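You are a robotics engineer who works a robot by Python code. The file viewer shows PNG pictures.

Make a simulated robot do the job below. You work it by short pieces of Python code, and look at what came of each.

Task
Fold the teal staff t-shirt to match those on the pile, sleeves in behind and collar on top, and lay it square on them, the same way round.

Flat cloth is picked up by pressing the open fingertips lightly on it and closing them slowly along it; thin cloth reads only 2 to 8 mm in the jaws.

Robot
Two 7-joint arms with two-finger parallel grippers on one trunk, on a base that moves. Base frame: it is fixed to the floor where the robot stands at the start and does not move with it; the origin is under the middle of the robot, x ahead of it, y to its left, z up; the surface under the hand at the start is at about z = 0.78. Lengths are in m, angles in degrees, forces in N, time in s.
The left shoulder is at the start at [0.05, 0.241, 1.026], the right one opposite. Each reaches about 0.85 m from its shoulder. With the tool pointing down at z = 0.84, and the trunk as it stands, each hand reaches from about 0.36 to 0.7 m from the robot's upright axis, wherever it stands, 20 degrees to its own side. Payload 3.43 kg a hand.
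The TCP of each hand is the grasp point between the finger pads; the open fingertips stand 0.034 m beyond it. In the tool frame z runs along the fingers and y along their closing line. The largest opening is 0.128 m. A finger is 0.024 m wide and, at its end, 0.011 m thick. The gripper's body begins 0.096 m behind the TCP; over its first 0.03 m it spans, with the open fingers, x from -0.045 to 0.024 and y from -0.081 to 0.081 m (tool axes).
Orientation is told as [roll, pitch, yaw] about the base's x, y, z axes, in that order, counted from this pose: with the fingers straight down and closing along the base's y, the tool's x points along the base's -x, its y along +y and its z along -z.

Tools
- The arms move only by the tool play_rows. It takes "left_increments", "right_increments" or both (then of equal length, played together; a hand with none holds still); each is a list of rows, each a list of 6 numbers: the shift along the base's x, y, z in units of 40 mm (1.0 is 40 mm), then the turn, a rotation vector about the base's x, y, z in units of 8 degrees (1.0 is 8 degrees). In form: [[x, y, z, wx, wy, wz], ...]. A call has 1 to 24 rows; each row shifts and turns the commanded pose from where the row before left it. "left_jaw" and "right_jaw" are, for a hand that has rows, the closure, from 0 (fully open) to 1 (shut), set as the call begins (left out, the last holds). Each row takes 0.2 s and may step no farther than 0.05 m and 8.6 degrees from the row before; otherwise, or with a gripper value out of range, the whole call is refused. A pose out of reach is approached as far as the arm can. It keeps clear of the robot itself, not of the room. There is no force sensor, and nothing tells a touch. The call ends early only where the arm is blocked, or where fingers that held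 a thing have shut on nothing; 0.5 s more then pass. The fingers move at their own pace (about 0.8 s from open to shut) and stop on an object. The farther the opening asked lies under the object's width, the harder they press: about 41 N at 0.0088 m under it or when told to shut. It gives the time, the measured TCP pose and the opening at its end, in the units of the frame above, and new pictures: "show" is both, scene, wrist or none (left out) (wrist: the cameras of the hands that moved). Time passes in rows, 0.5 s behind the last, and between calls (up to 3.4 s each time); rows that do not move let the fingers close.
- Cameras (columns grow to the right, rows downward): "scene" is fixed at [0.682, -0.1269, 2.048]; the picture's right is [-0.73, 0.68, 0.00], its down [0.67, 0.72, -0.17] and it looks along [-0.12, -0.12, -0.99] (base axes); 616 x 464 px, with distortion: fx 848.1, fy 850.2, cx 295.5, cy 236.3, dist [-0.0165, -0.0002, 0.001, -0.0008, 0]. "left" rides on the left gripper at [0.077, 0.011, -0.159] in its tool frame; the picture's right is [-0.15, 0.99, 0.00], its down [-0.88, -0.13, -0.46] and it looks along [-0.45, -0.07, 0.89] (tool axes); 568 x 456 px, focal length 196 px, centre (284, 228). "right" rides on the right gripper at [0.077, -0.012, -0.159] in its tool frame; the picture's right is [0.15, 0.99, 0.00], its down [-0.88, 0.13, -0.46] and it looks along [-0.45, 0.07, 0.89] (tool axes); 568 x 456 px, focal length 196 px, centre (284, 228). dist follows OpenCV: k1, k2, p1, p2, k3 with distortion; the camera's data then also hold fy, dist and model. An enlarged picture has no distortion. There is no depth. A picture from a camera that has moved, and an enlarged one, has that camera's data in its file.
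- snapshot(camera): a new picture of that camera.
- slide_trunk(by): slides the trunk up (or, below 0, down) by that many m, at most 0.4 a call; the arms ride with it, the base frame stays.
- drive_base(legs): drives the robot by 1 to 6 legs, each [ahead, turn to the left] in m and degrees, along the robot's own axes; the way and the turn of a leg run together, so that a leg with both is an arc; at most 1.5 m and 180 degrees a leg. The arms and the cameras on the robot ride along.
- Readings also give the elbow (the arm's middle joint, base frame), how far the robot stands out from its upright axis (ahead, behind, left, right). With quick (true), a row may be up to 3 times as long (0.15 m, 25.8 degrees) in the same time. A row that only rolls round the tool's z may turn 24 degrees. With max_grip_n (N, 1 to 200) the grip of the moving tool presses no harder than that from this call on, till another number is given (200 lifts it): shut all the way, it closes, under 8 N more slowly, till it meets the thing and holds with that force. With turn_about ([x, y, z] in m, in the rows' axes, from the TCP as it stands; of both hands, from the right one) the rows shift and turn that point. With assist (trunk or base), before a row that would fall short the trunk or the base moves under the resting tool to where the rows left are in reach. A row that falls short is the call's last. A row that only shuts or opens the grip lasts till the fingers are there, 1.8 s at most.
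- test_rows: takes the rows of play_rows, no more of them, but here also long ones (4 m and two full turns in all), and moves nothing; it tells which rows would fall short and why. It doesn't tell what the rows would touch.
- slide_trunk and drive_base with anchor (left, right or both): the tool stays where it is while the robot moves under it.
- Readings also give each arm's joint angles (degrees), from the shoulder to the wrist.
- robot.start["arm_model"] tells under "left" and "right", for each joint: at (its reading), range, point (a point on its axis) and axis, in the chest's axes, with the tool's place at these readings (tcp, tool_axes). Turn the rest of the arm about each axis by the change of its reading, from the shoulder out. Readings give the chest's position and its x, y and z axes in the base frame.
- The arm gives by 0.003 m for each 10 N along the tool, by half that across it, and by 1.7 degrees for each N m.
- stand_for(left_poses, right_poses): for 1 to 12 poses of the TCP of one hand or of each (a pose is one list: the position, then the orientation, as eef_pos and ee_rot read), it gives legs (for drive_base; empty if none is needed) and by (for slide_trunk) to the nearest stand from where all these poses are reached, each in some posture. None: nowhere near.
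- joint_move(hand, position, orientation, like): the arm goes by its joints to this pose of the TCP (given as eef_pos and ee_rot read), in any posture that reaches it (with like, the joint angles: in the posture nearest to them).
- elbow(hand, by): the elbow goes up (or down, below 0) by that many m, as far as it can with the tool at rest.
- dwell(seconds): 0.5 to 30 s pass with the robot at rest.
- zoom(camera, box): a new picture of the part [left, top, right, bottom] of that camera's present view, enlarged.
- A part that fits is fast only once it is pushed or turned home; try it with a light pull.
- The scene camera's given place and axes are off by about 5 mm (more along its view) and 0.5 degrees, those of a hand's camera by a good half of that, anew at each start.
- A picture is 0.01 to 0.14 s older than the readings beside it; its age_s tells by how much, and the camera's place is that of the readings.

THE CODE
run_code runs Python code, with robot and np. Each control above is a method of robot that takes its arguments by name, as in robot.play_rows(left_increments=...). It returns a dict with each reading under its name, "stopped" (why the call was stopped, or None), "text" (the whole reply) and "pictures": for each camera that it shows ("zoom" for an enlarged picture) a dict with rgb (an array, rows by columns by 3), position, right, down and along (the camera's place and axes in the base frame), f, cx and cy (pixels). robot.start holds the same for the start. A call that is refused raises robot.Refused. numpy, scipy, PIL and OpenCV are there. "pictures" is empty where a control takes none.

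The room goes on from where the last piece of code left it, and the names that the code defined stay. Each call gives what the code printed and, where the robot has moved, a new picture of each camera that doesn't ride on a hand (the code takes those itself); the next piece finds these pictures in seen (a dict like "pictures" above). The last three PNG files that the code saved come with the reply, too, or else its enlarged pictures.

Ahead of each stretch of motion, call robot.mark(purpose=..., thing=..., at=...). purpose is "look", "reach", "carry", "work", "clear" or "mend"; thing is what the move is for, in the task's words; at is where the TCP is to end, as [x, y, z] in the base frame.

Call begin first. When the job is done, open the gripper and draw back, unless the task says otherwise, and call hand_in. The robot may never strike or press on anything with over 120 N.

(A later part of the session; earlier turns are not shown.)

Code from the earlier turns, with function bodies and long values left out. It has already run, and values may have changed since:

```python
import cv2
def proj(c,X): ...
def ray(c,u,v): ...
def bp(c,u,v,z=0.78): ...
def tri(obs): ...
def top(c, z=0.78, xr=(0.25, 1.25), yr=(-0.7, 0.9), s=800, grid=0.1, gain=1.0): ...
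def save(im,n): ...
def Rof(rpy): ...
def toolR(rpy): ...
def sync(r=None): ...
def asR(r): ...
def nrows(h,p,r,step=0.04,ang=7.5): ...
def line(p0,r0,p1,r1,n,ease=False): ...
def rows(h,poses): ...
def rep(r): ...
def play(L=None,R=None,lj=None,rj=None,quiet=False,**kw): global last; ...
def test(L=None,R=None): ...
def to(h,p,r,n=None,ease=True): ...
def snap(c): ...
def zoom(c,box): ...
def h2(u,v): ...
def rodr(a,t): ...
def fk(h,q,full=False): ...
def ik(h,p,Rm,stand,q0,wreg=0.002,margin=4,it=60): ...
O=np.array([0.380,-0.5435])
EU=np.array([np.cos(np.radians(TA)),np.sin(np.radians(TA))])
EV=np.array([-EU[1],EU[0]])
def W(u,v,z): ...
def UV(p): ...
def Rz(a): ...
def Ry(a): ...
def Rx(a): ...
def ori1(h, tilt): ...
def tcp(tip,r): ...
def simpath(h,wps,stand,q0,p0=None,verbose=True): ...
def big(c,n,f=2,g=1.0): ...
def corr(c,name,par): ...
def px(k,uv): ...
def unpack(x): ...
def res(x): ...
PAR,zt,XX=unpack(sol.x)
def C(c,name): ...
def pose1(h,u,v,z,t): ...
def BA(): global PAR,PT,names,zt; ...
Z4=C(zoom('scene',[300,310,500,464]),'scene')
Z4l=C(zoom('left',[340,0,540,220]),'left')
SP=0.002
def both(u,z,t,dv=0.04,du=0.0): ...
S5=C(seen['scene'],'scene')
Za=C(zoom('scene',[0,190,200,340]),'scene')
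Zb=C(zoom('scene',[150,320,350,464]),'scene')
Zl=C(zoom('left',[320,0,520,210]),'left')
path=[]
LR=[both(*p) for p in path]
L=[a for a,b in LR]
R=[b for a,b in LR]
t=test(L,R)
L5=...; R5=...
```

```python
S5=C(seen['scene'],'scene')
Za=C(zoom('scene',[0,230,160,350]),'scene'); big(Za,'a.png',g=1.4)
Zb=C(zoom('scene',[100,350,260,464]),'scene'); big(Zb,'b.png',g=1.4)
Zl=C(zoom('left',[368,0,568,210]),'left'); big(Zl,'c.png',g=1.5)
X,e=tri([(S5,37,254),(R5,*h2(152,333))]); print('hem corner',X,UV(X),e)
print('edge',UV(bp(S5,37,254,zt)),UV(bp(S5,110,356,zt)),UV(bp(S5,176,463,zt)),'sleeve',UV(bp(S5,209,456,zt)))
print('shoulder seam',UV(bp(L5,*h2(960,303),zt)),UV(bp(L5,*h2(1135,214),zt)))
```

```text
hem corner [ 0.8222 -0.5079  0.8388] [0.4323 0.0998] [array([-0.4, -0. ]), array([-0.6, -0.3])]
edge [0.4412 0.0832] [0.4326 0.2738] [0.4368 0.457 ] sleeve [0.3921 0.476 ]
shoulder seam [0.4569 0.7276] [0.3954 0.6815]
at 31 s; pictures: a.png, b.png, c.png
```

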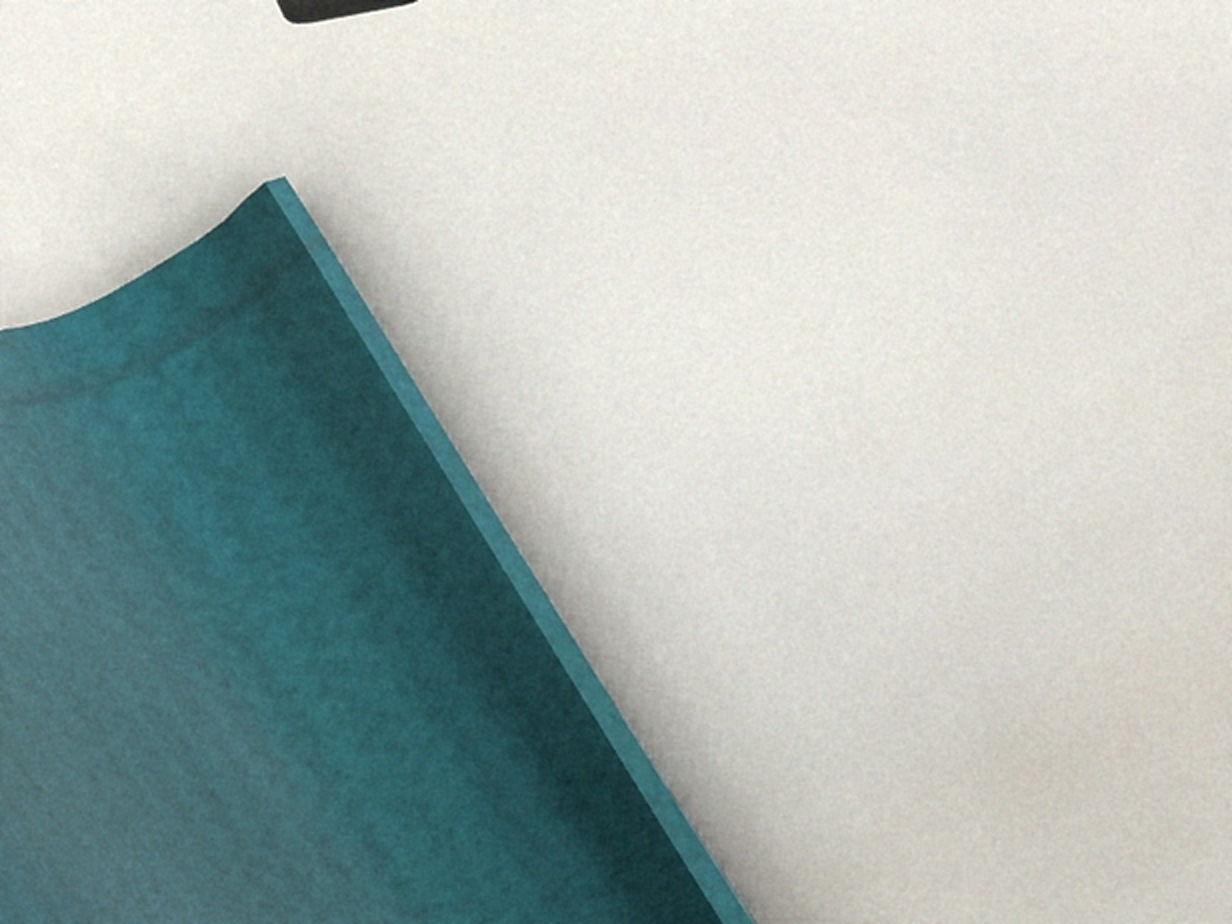

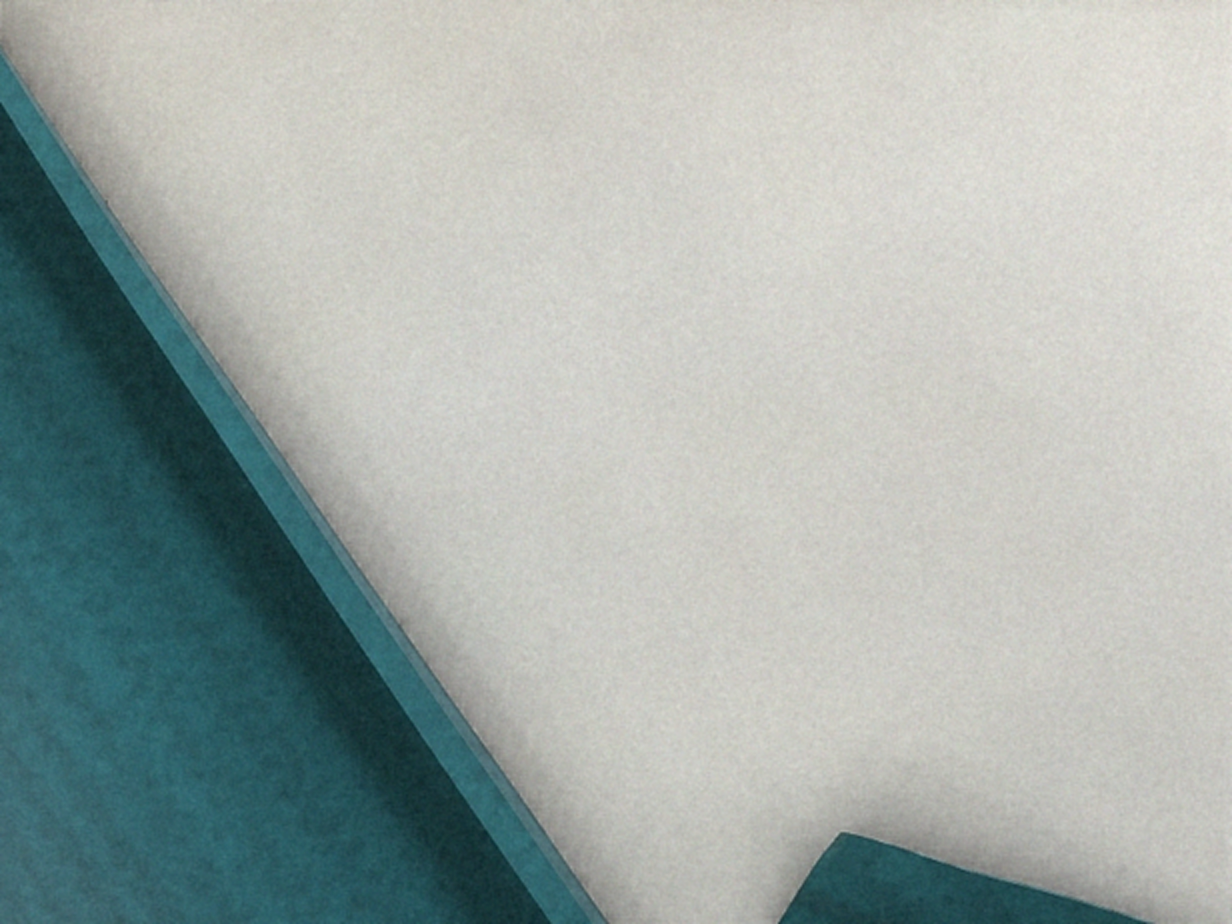

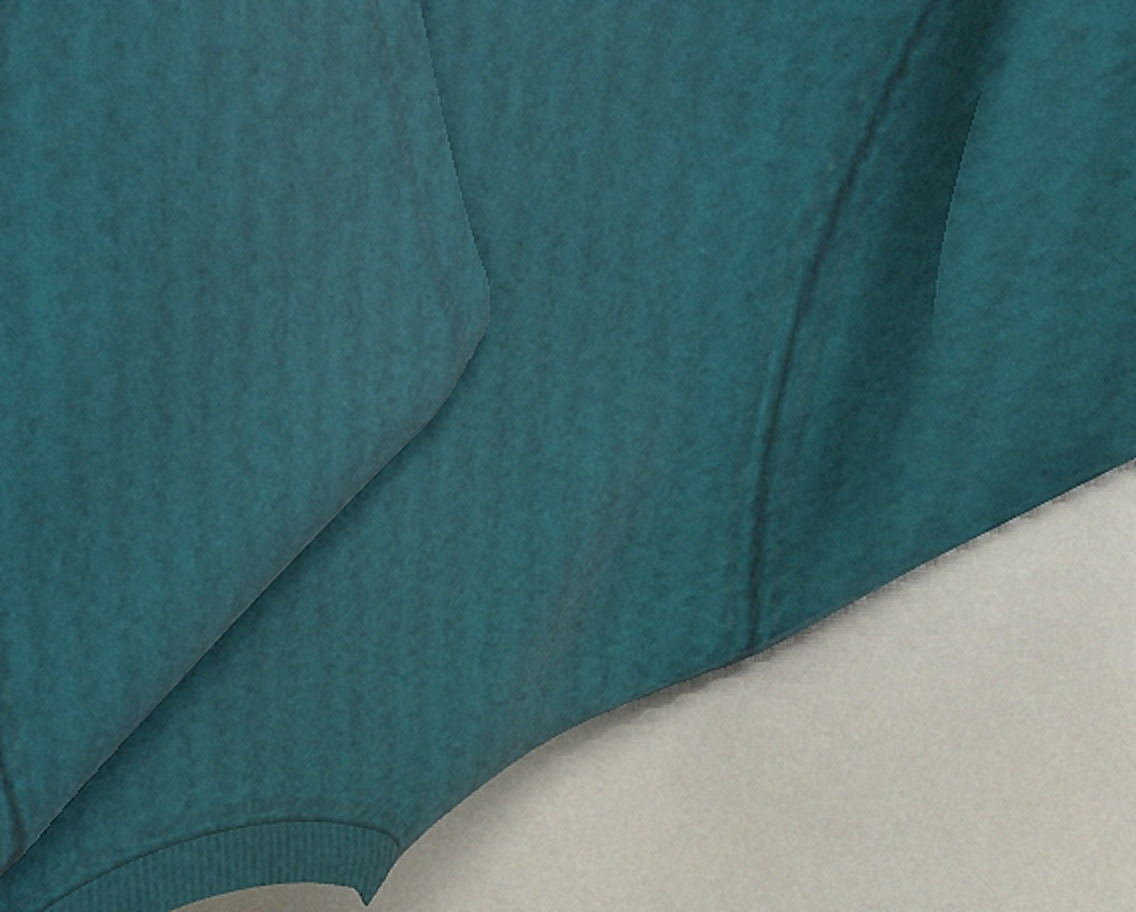

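```python
path=[(0.530,1.068,56),(0.533,1.048,55),(0.532,1.030,53),(0.524,1.016,51),(0.510,1.005,48),(0.492,0.993,45),(0.472,0.980,42),(0.452,0.966,39),(0.432,0.950,36),(0.412,0.933,34),(0.393,0.915,32),(0.375,0.897,31),(0.360,0.880,30),(0.349,0.866,30)]
LR=[both(*p) for p in path]; L=[a for a,b in LR];R=[b for a,b in LR]
t=test(L,R)
if 'every row' in t['text']:
    robot.mark(purpose='work',thing='teal staff t-shirt, lay body over both sleeves',at=list(map(float,L[-1][0])))
    play(L,R)
    L6=C(snap('left'),'left');R6=C(snap('right'),'right'); S6=C(seen['scene'],'scene')
    big(L6,'a.png',g=1.3); big(R6,'b.png',g=1.3)
```

```text
every row is in reach
t 34.5 stopped None base [0.1715, 0.0004, -0.1] chest [0.1712, 0.0, 1.0257]
  left [0.8152, 0.129, 0.8952] [-30.1, -0.1, 81.6] gap 0.0047 elb [0.494, 0.366, 1.105] q [107.2, 27.3, -103.0, 80.2, -95.9, 66.3, -42.6]
  right [0.7248, -0.4945, 0.8956] [30.1, -0.1, -98.2] gap 0.0047 elb [0.318, -0.492, 1.181] q [-25.6, 125.3, 9.7, 90.3, -67.5, 43.4, -69.8]
at 35 s; pictures: scene, a.png, b.png
```

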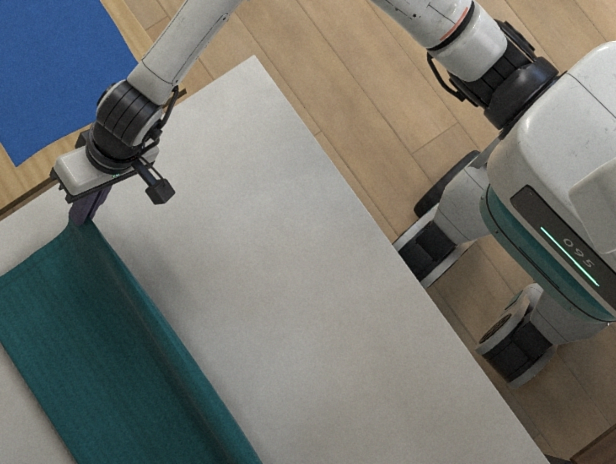

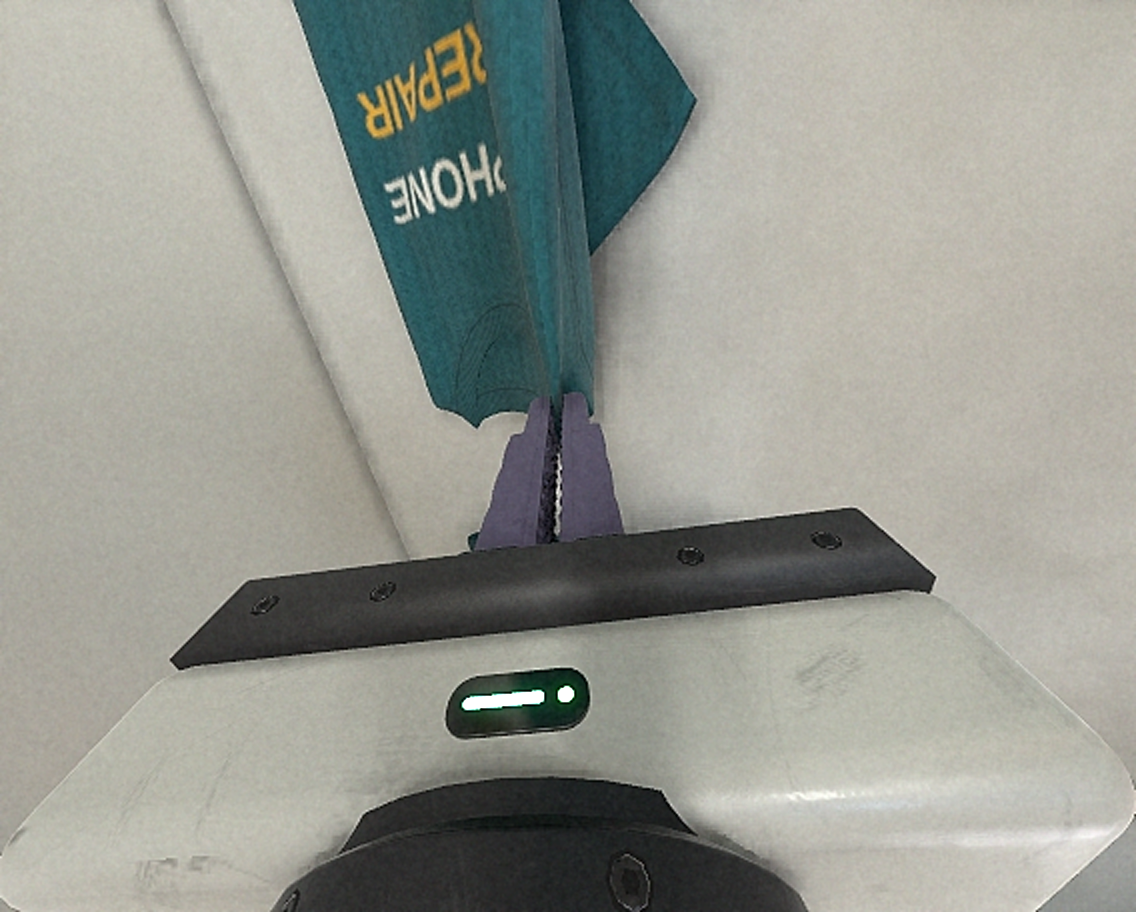

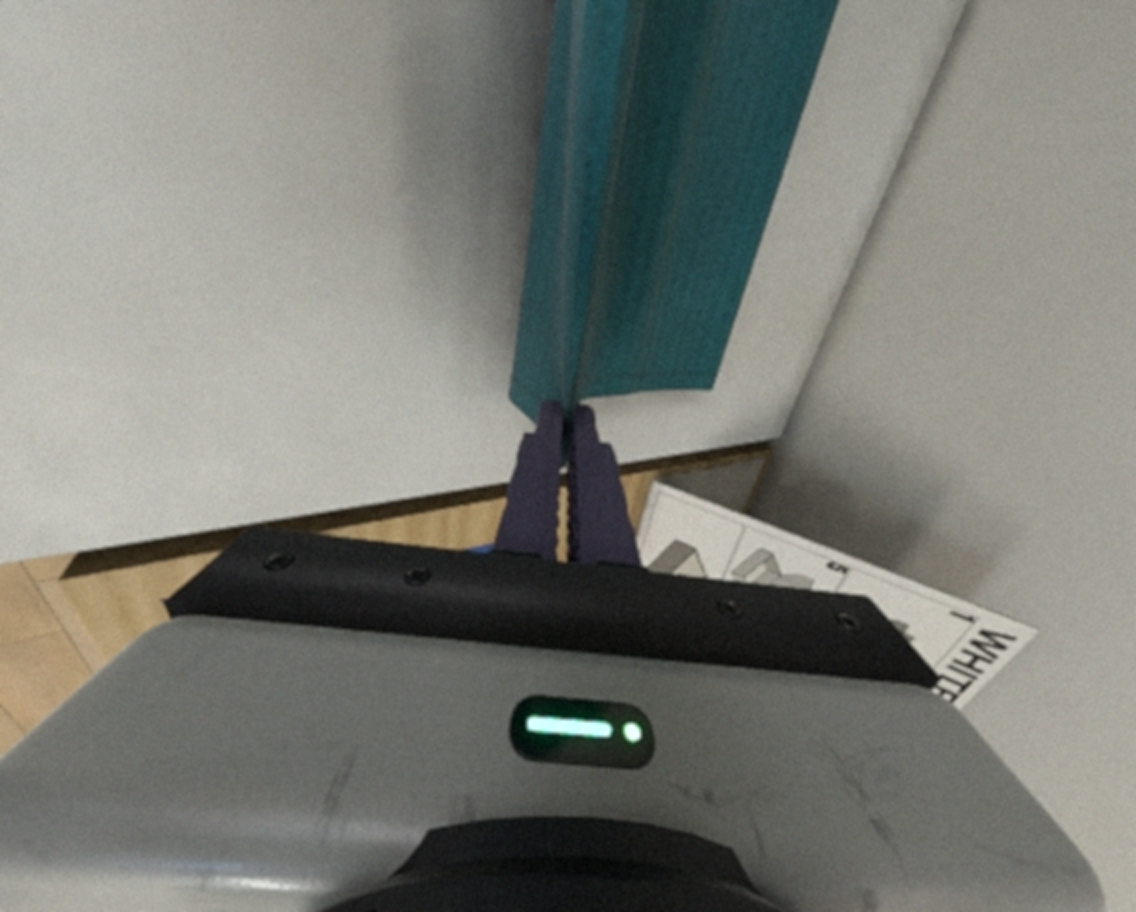

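```python
def topT(c,z,ur,vr,s=1500,grid=0.05,gain=1.3):
    us=ur[1]-np.arange(int((ur[1]-ur[0])*s))/s; vs=vr[1]-np.arange(int((vr[1]-vr[0])*s))/s
    V,U=np.meshgrid(vs,us); XY=O+U[...,None]*EU+V[...,None]*EV
    uv=np.nan_to_num(proj(c,np.dstack([XY,np.full_like(U,z)])),nan=-10).astype(np.float32)
    im=cv2.remap(np.ascontiguousarray(c['rgb']),uv[...,0],uv[...,1],cv2.INTER_CUBIC)
    im=np.clip(im.astype(float)*gain,0,255).astype(np.uint8); ov=im.copy()
    gu=np.arange(np.ceil(ur[0]/grid)*grid,ur[1],grid); gv=np.arange(np.ceil(vr[0]/grid)*grid,vr[1],grid)
    for x in gu: r=int(round((ur[1]-x)*s)); cv2.line(ov,(0,r),(im.shape[1],r),(255,255,0),1)
    for y in gv: r=int(round((vr[1]-y)*s)); cv2.line(ov,(r,0),(r,im.shape[0]),(255,255,0),1)
    im=cv2.addWeighted(im,0.72,ov,0.28,0)
    for x in gu: cv2.putText(im,'%.2f'%x,(2,int(round((ur[1]-x)*s))-2),0,0.45,(255,40,40),1)
    for y in gv: cv2.putText(im,'%.2f'%y,(int(round((vr[1]-y)*s))+2,12),0,0.45,(255,40,40),1)
    return im
zf=0.79
print('fold scene',UV(bp(S6,0,343,zf)),UV(bp(S6,77,463,zf)))
print('fold right',UV(bp(R6,*h2(712,388),zf)),UV(bp(R6,*h2(838,2),zf)))
print('fold left',UV(bp(L6,*h2(436,406),zf)),UV(bp(L6,*h2(294,2),zf)),'collar far',UV(bp(L6,*h2(476,428),zf)),'sleeve tip',UV(bp(L6,*h2(696,99),zt)))
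Zl=C(zoom('left',[140,0,370,230]),'left'); big(Zl,'a.png',g=1.4)
save(topT(L6,zf,(0.2,0.62),(0.4,0.9),s=2000),'b.png')
```

```text
fold scene [0.5542 0.167 ] [0.5524 0.3761]
fold right [0.5561 0.0871] [0.5563 0.3478]
fold left [0.5438 0.7635] [0.5536 0.4851] collar far [0.4987 0.7828] sleeve tip [0.3015 0.5989]
at 35 s; pictures: a.png, b.png
```

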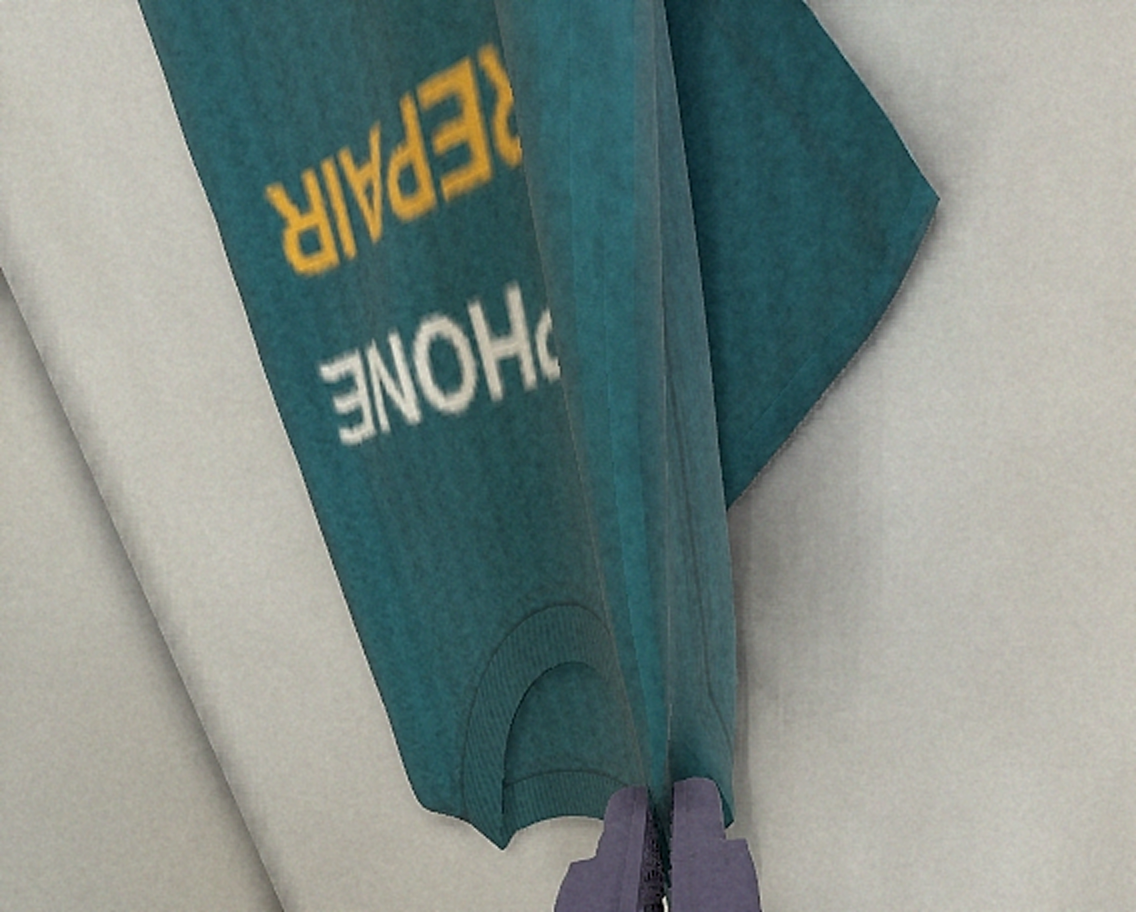

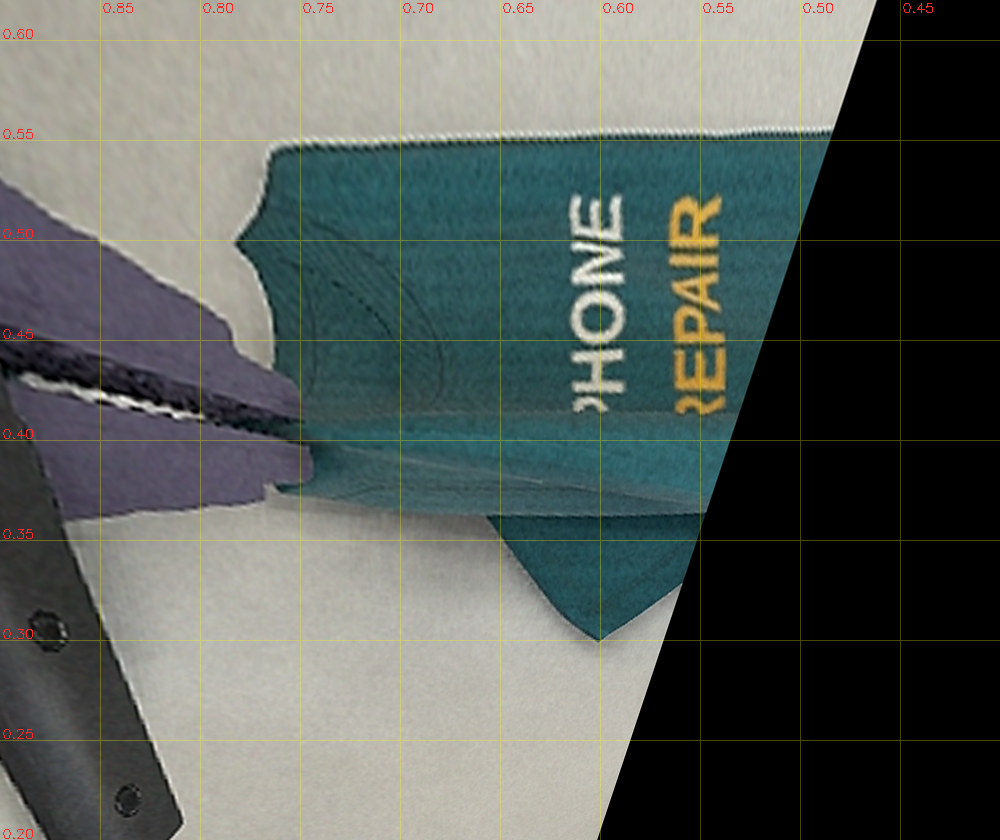

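```python
path=[(0.340,0.856,33),(0.329,0.843,37),(0.318,0.830,41),(0.308,0.817,45),(0.300,0.807,48),(0.295,0.800,50),(0.292,0.798,50)]
LR=[both(*p,du=-0.003) for p in path]; L=[a for a,b in LR];R=[b for a,b in LR]
t=test(L,R)
if 'every row' in t['text']:
    robot.mark(purpose='work',thing='teal staff t-shirt, lay near fold down',at=list(map(float,L[-1][0])))
    play(L,R); print(L[-1][0],R[-1][0])
    L6=C(snap('left'),'left');R6=C(snap('right'),'right'); S6=C(seen['scene'],'scene')
    big(L6,'a.png',g=1.3); big(R6,'b.png',g=1.3); save(topT(C(snap('scene'),'scene'),0.79,(0.15,0.62),(0.0,0.7)),'c.png')
```

```text
every row is in reach
t 37.2 stopped None base [0.1715, 0.0004, -0.1] chest [0.1712, 0.0, 1.0257]
  left [0.7481, 0.1389, 0.8196] [-50.0, -0.2, 81.8] gap 0.0047 elb [0.463, 0.433, 1.056] q [98.8, 41.4, -111.0, 115.2, -143.3, 60.1, -3.4]
  right [0.6607, -0.4851, 0.8203] [49.8, -0.1, -98.4] gap 0.0047 elb [0.229, -0.539, 1.113] q [6.9, 107.9, -30.2, 119.1, -140.7, 27.6, -16.4]
[0.7481 0.139  0.8199] [ 0.661  -0.4849  0.8199]
at 37 s; pictures: scene, a.png, b.png, c.png
```

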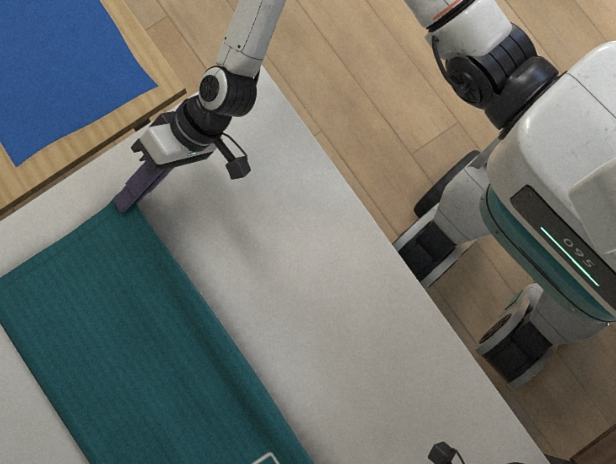

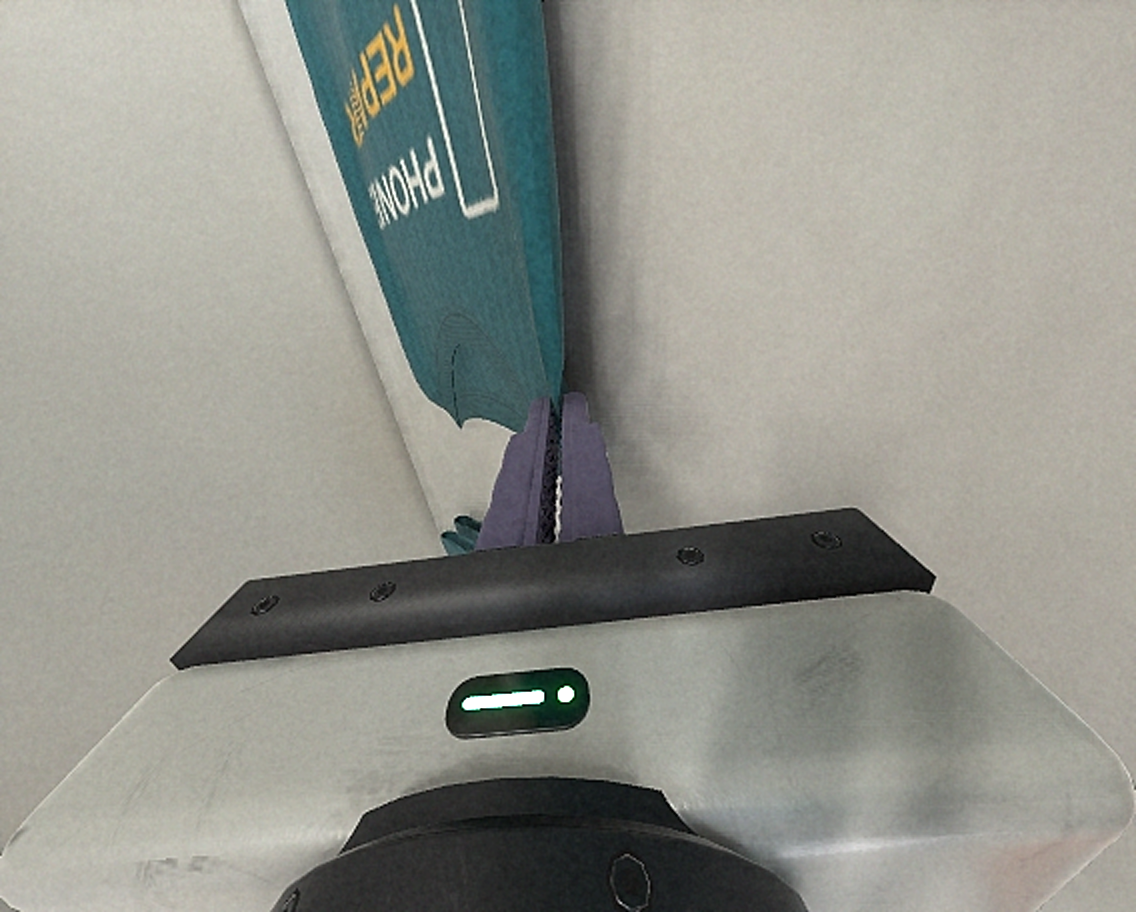

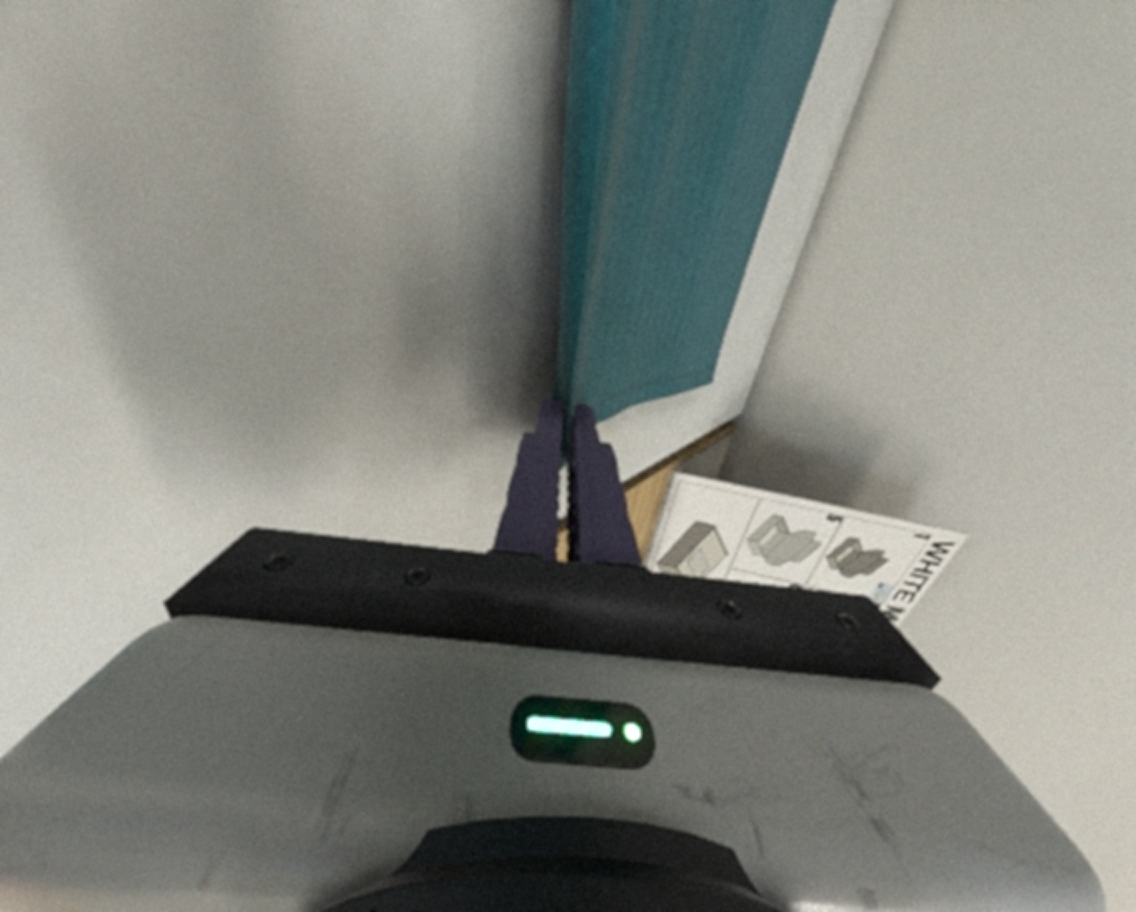

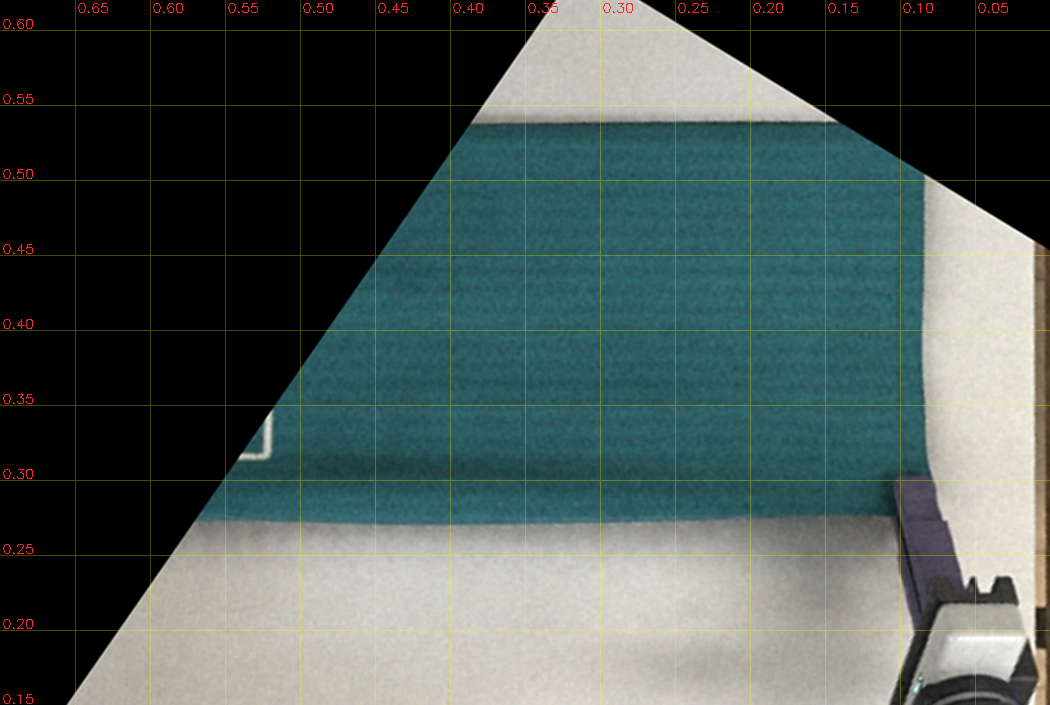

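```python
path=[(0.291,0.802,50),(0.290,0.805,50),(0.290,0.805,50),(0.286,0.806,50),(0.272,0.808,50),(0.254,0.813,50),(0.238,0.826,48),(0.226,0.848,43),(0.222,0.872,37),(0.222,0.89,33)]
LR=[both(*p,du=-0.003) for p in path]; L=[a for a,b in LR];R=[b for a,b in LR]
t=test(L,R)
if 'every row' in t['text']:
    robot.mark(purpose='clear',thing='teal staff t-shirt, near fold',at=list(map(float,L[-1][0])))
    play(L,R,lj=0.82,rj=0.82)
    L7=C(snap('left'),'left');R7=C(snap('right'),'right'); S7=C(snap('scene'),'scene')
    big(L7,'a.png',g=1.3); big(R7,'b.png',g=1.3); save(topT(S7,0.79,(0.15,0.62),(0.0,0.7)),'c.png')
```

```text
every row is in reach
t 41.0 stopped None base [0.1715, 0.0004, -0.1] chest [0.1711, 0.0, 1.0268]
  left [0.6858, 0.1476, 0.919] [-33.0, 0.0, 81.6] gap 0.0226 elb [0.436, 0.441, 1.128] q [116.3, 43.4, -103.3, 115.9, -100.9, 71.8, -23.0]
  right [0.5987, -0.4762, 0.9192] [32.8, -0.1, -98.1] gap 0.0226 elb [0.181, -0.517, 1.163] q [24.1, 118.6, -24.5, 119.2, -82.2, 50.3, -59.7]
at 41 s; pictures: scene, a.png, b.png, c.png
```

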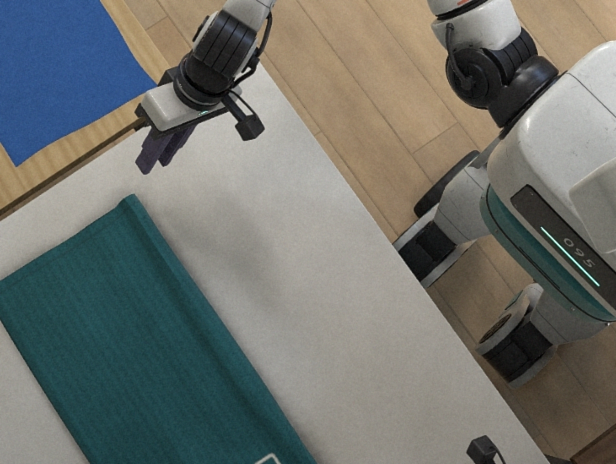

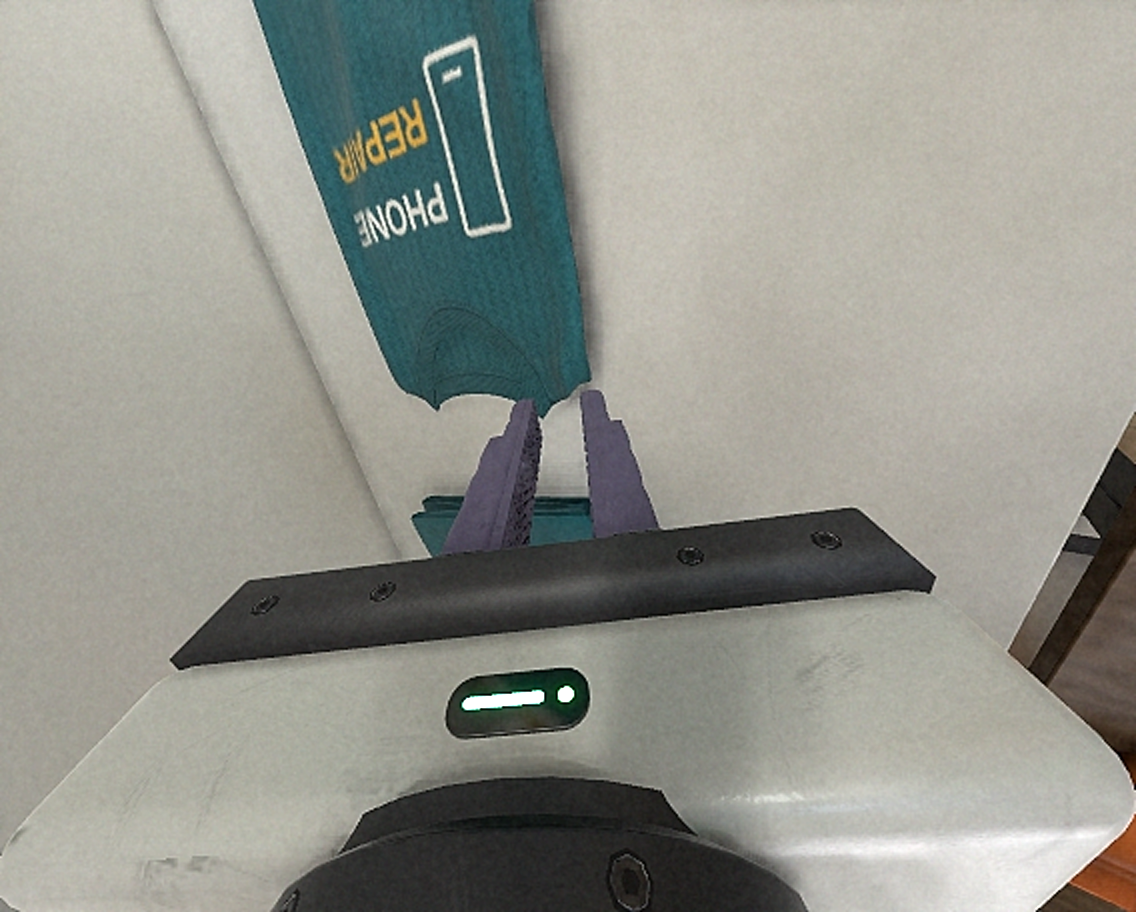

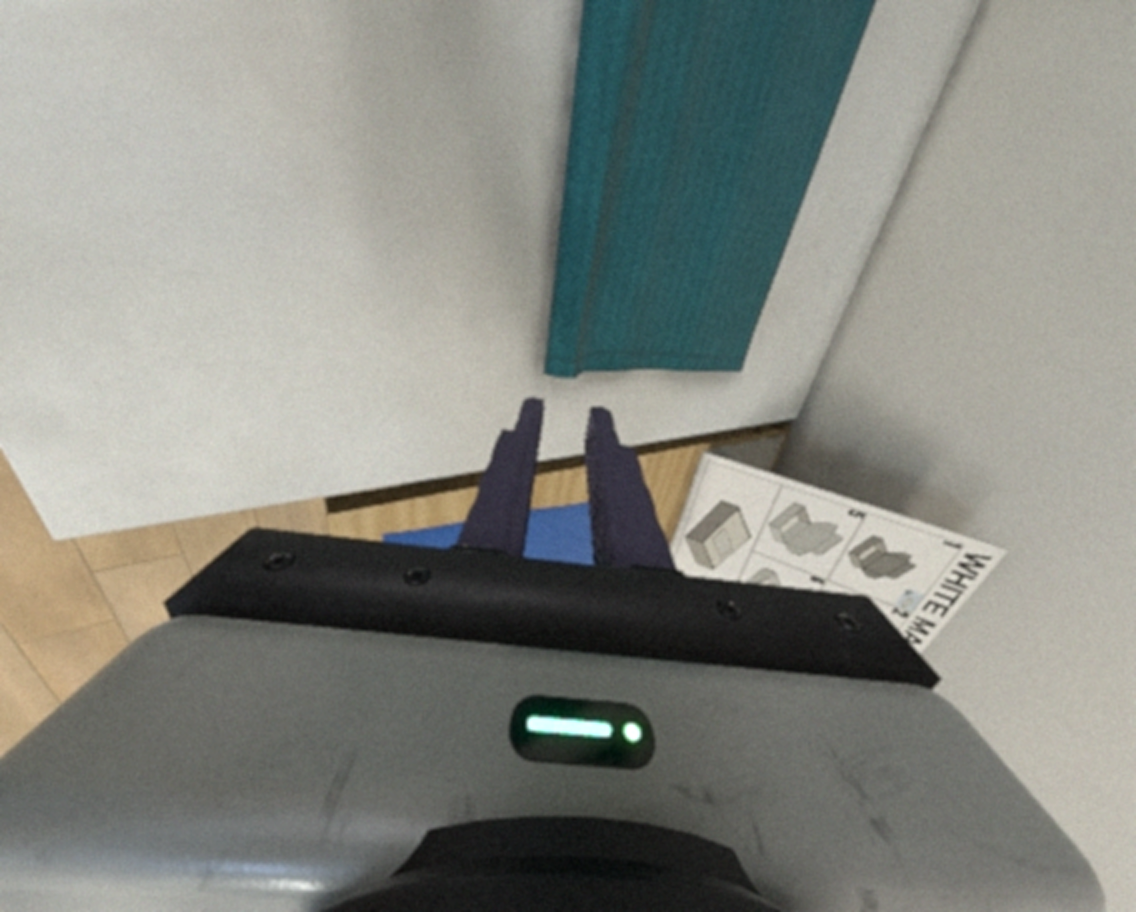

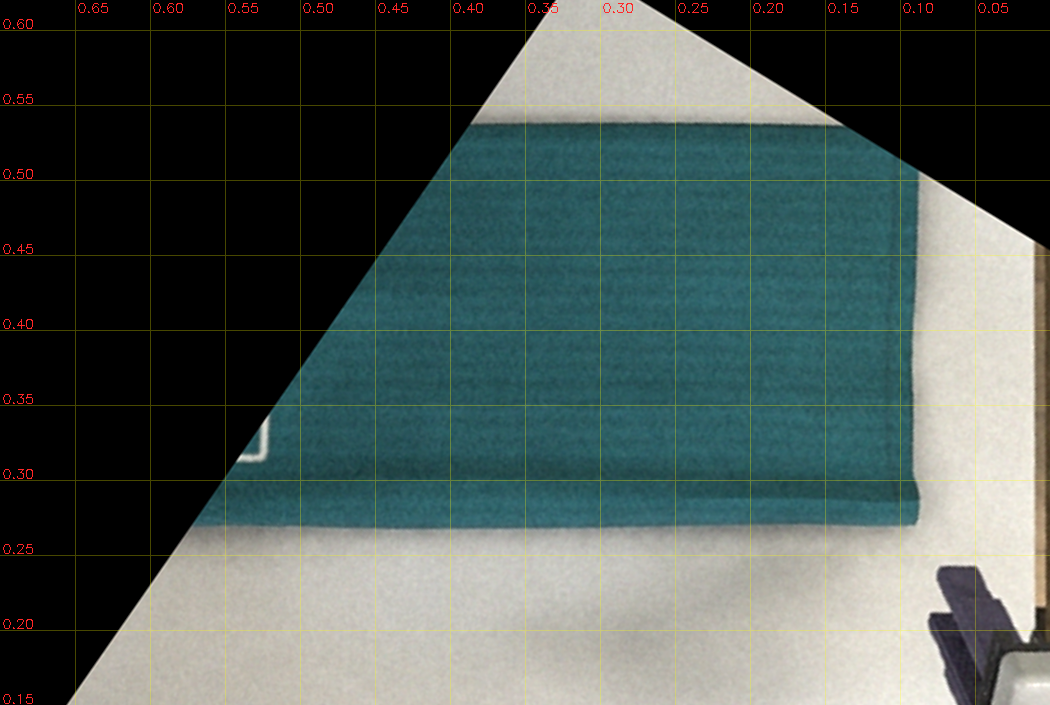

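```python
Zl=C(zoom('left',[170,130,330,270]),'left'); big(Zl,'a.png',g=1.4)
Zr7=C(zoom('right',[250,100,400,220]),'right'); big(Zr7,'b.png',g=1.4)
save(topT(L7,0.79,(0.15,0.62),(0.4,1.0),s=1800),'c.png')
X,e=tri([(S7,134,194),(R7,*h2(546,374))]); print('hem near corner',X,UV(X),e)
X,e=tri([(S7,272,454),(L7,*h2(476,37))]); print('phone corner',X,UV(X),e)
```

```text
hem near corner [ 0.6613 -0.4921  0.7891] [0.2708 0.0919] [array([0.3, 0.5]), array([-0. ,  0.5])]
phone corner [ 0.7699 -0.0686  0.7851] [0.3163 0.5268] [array([-0. ,  1.1]), array([ 0.3, -1.7])]
at 41 s; pictures: a.png, b.png, c.png
```

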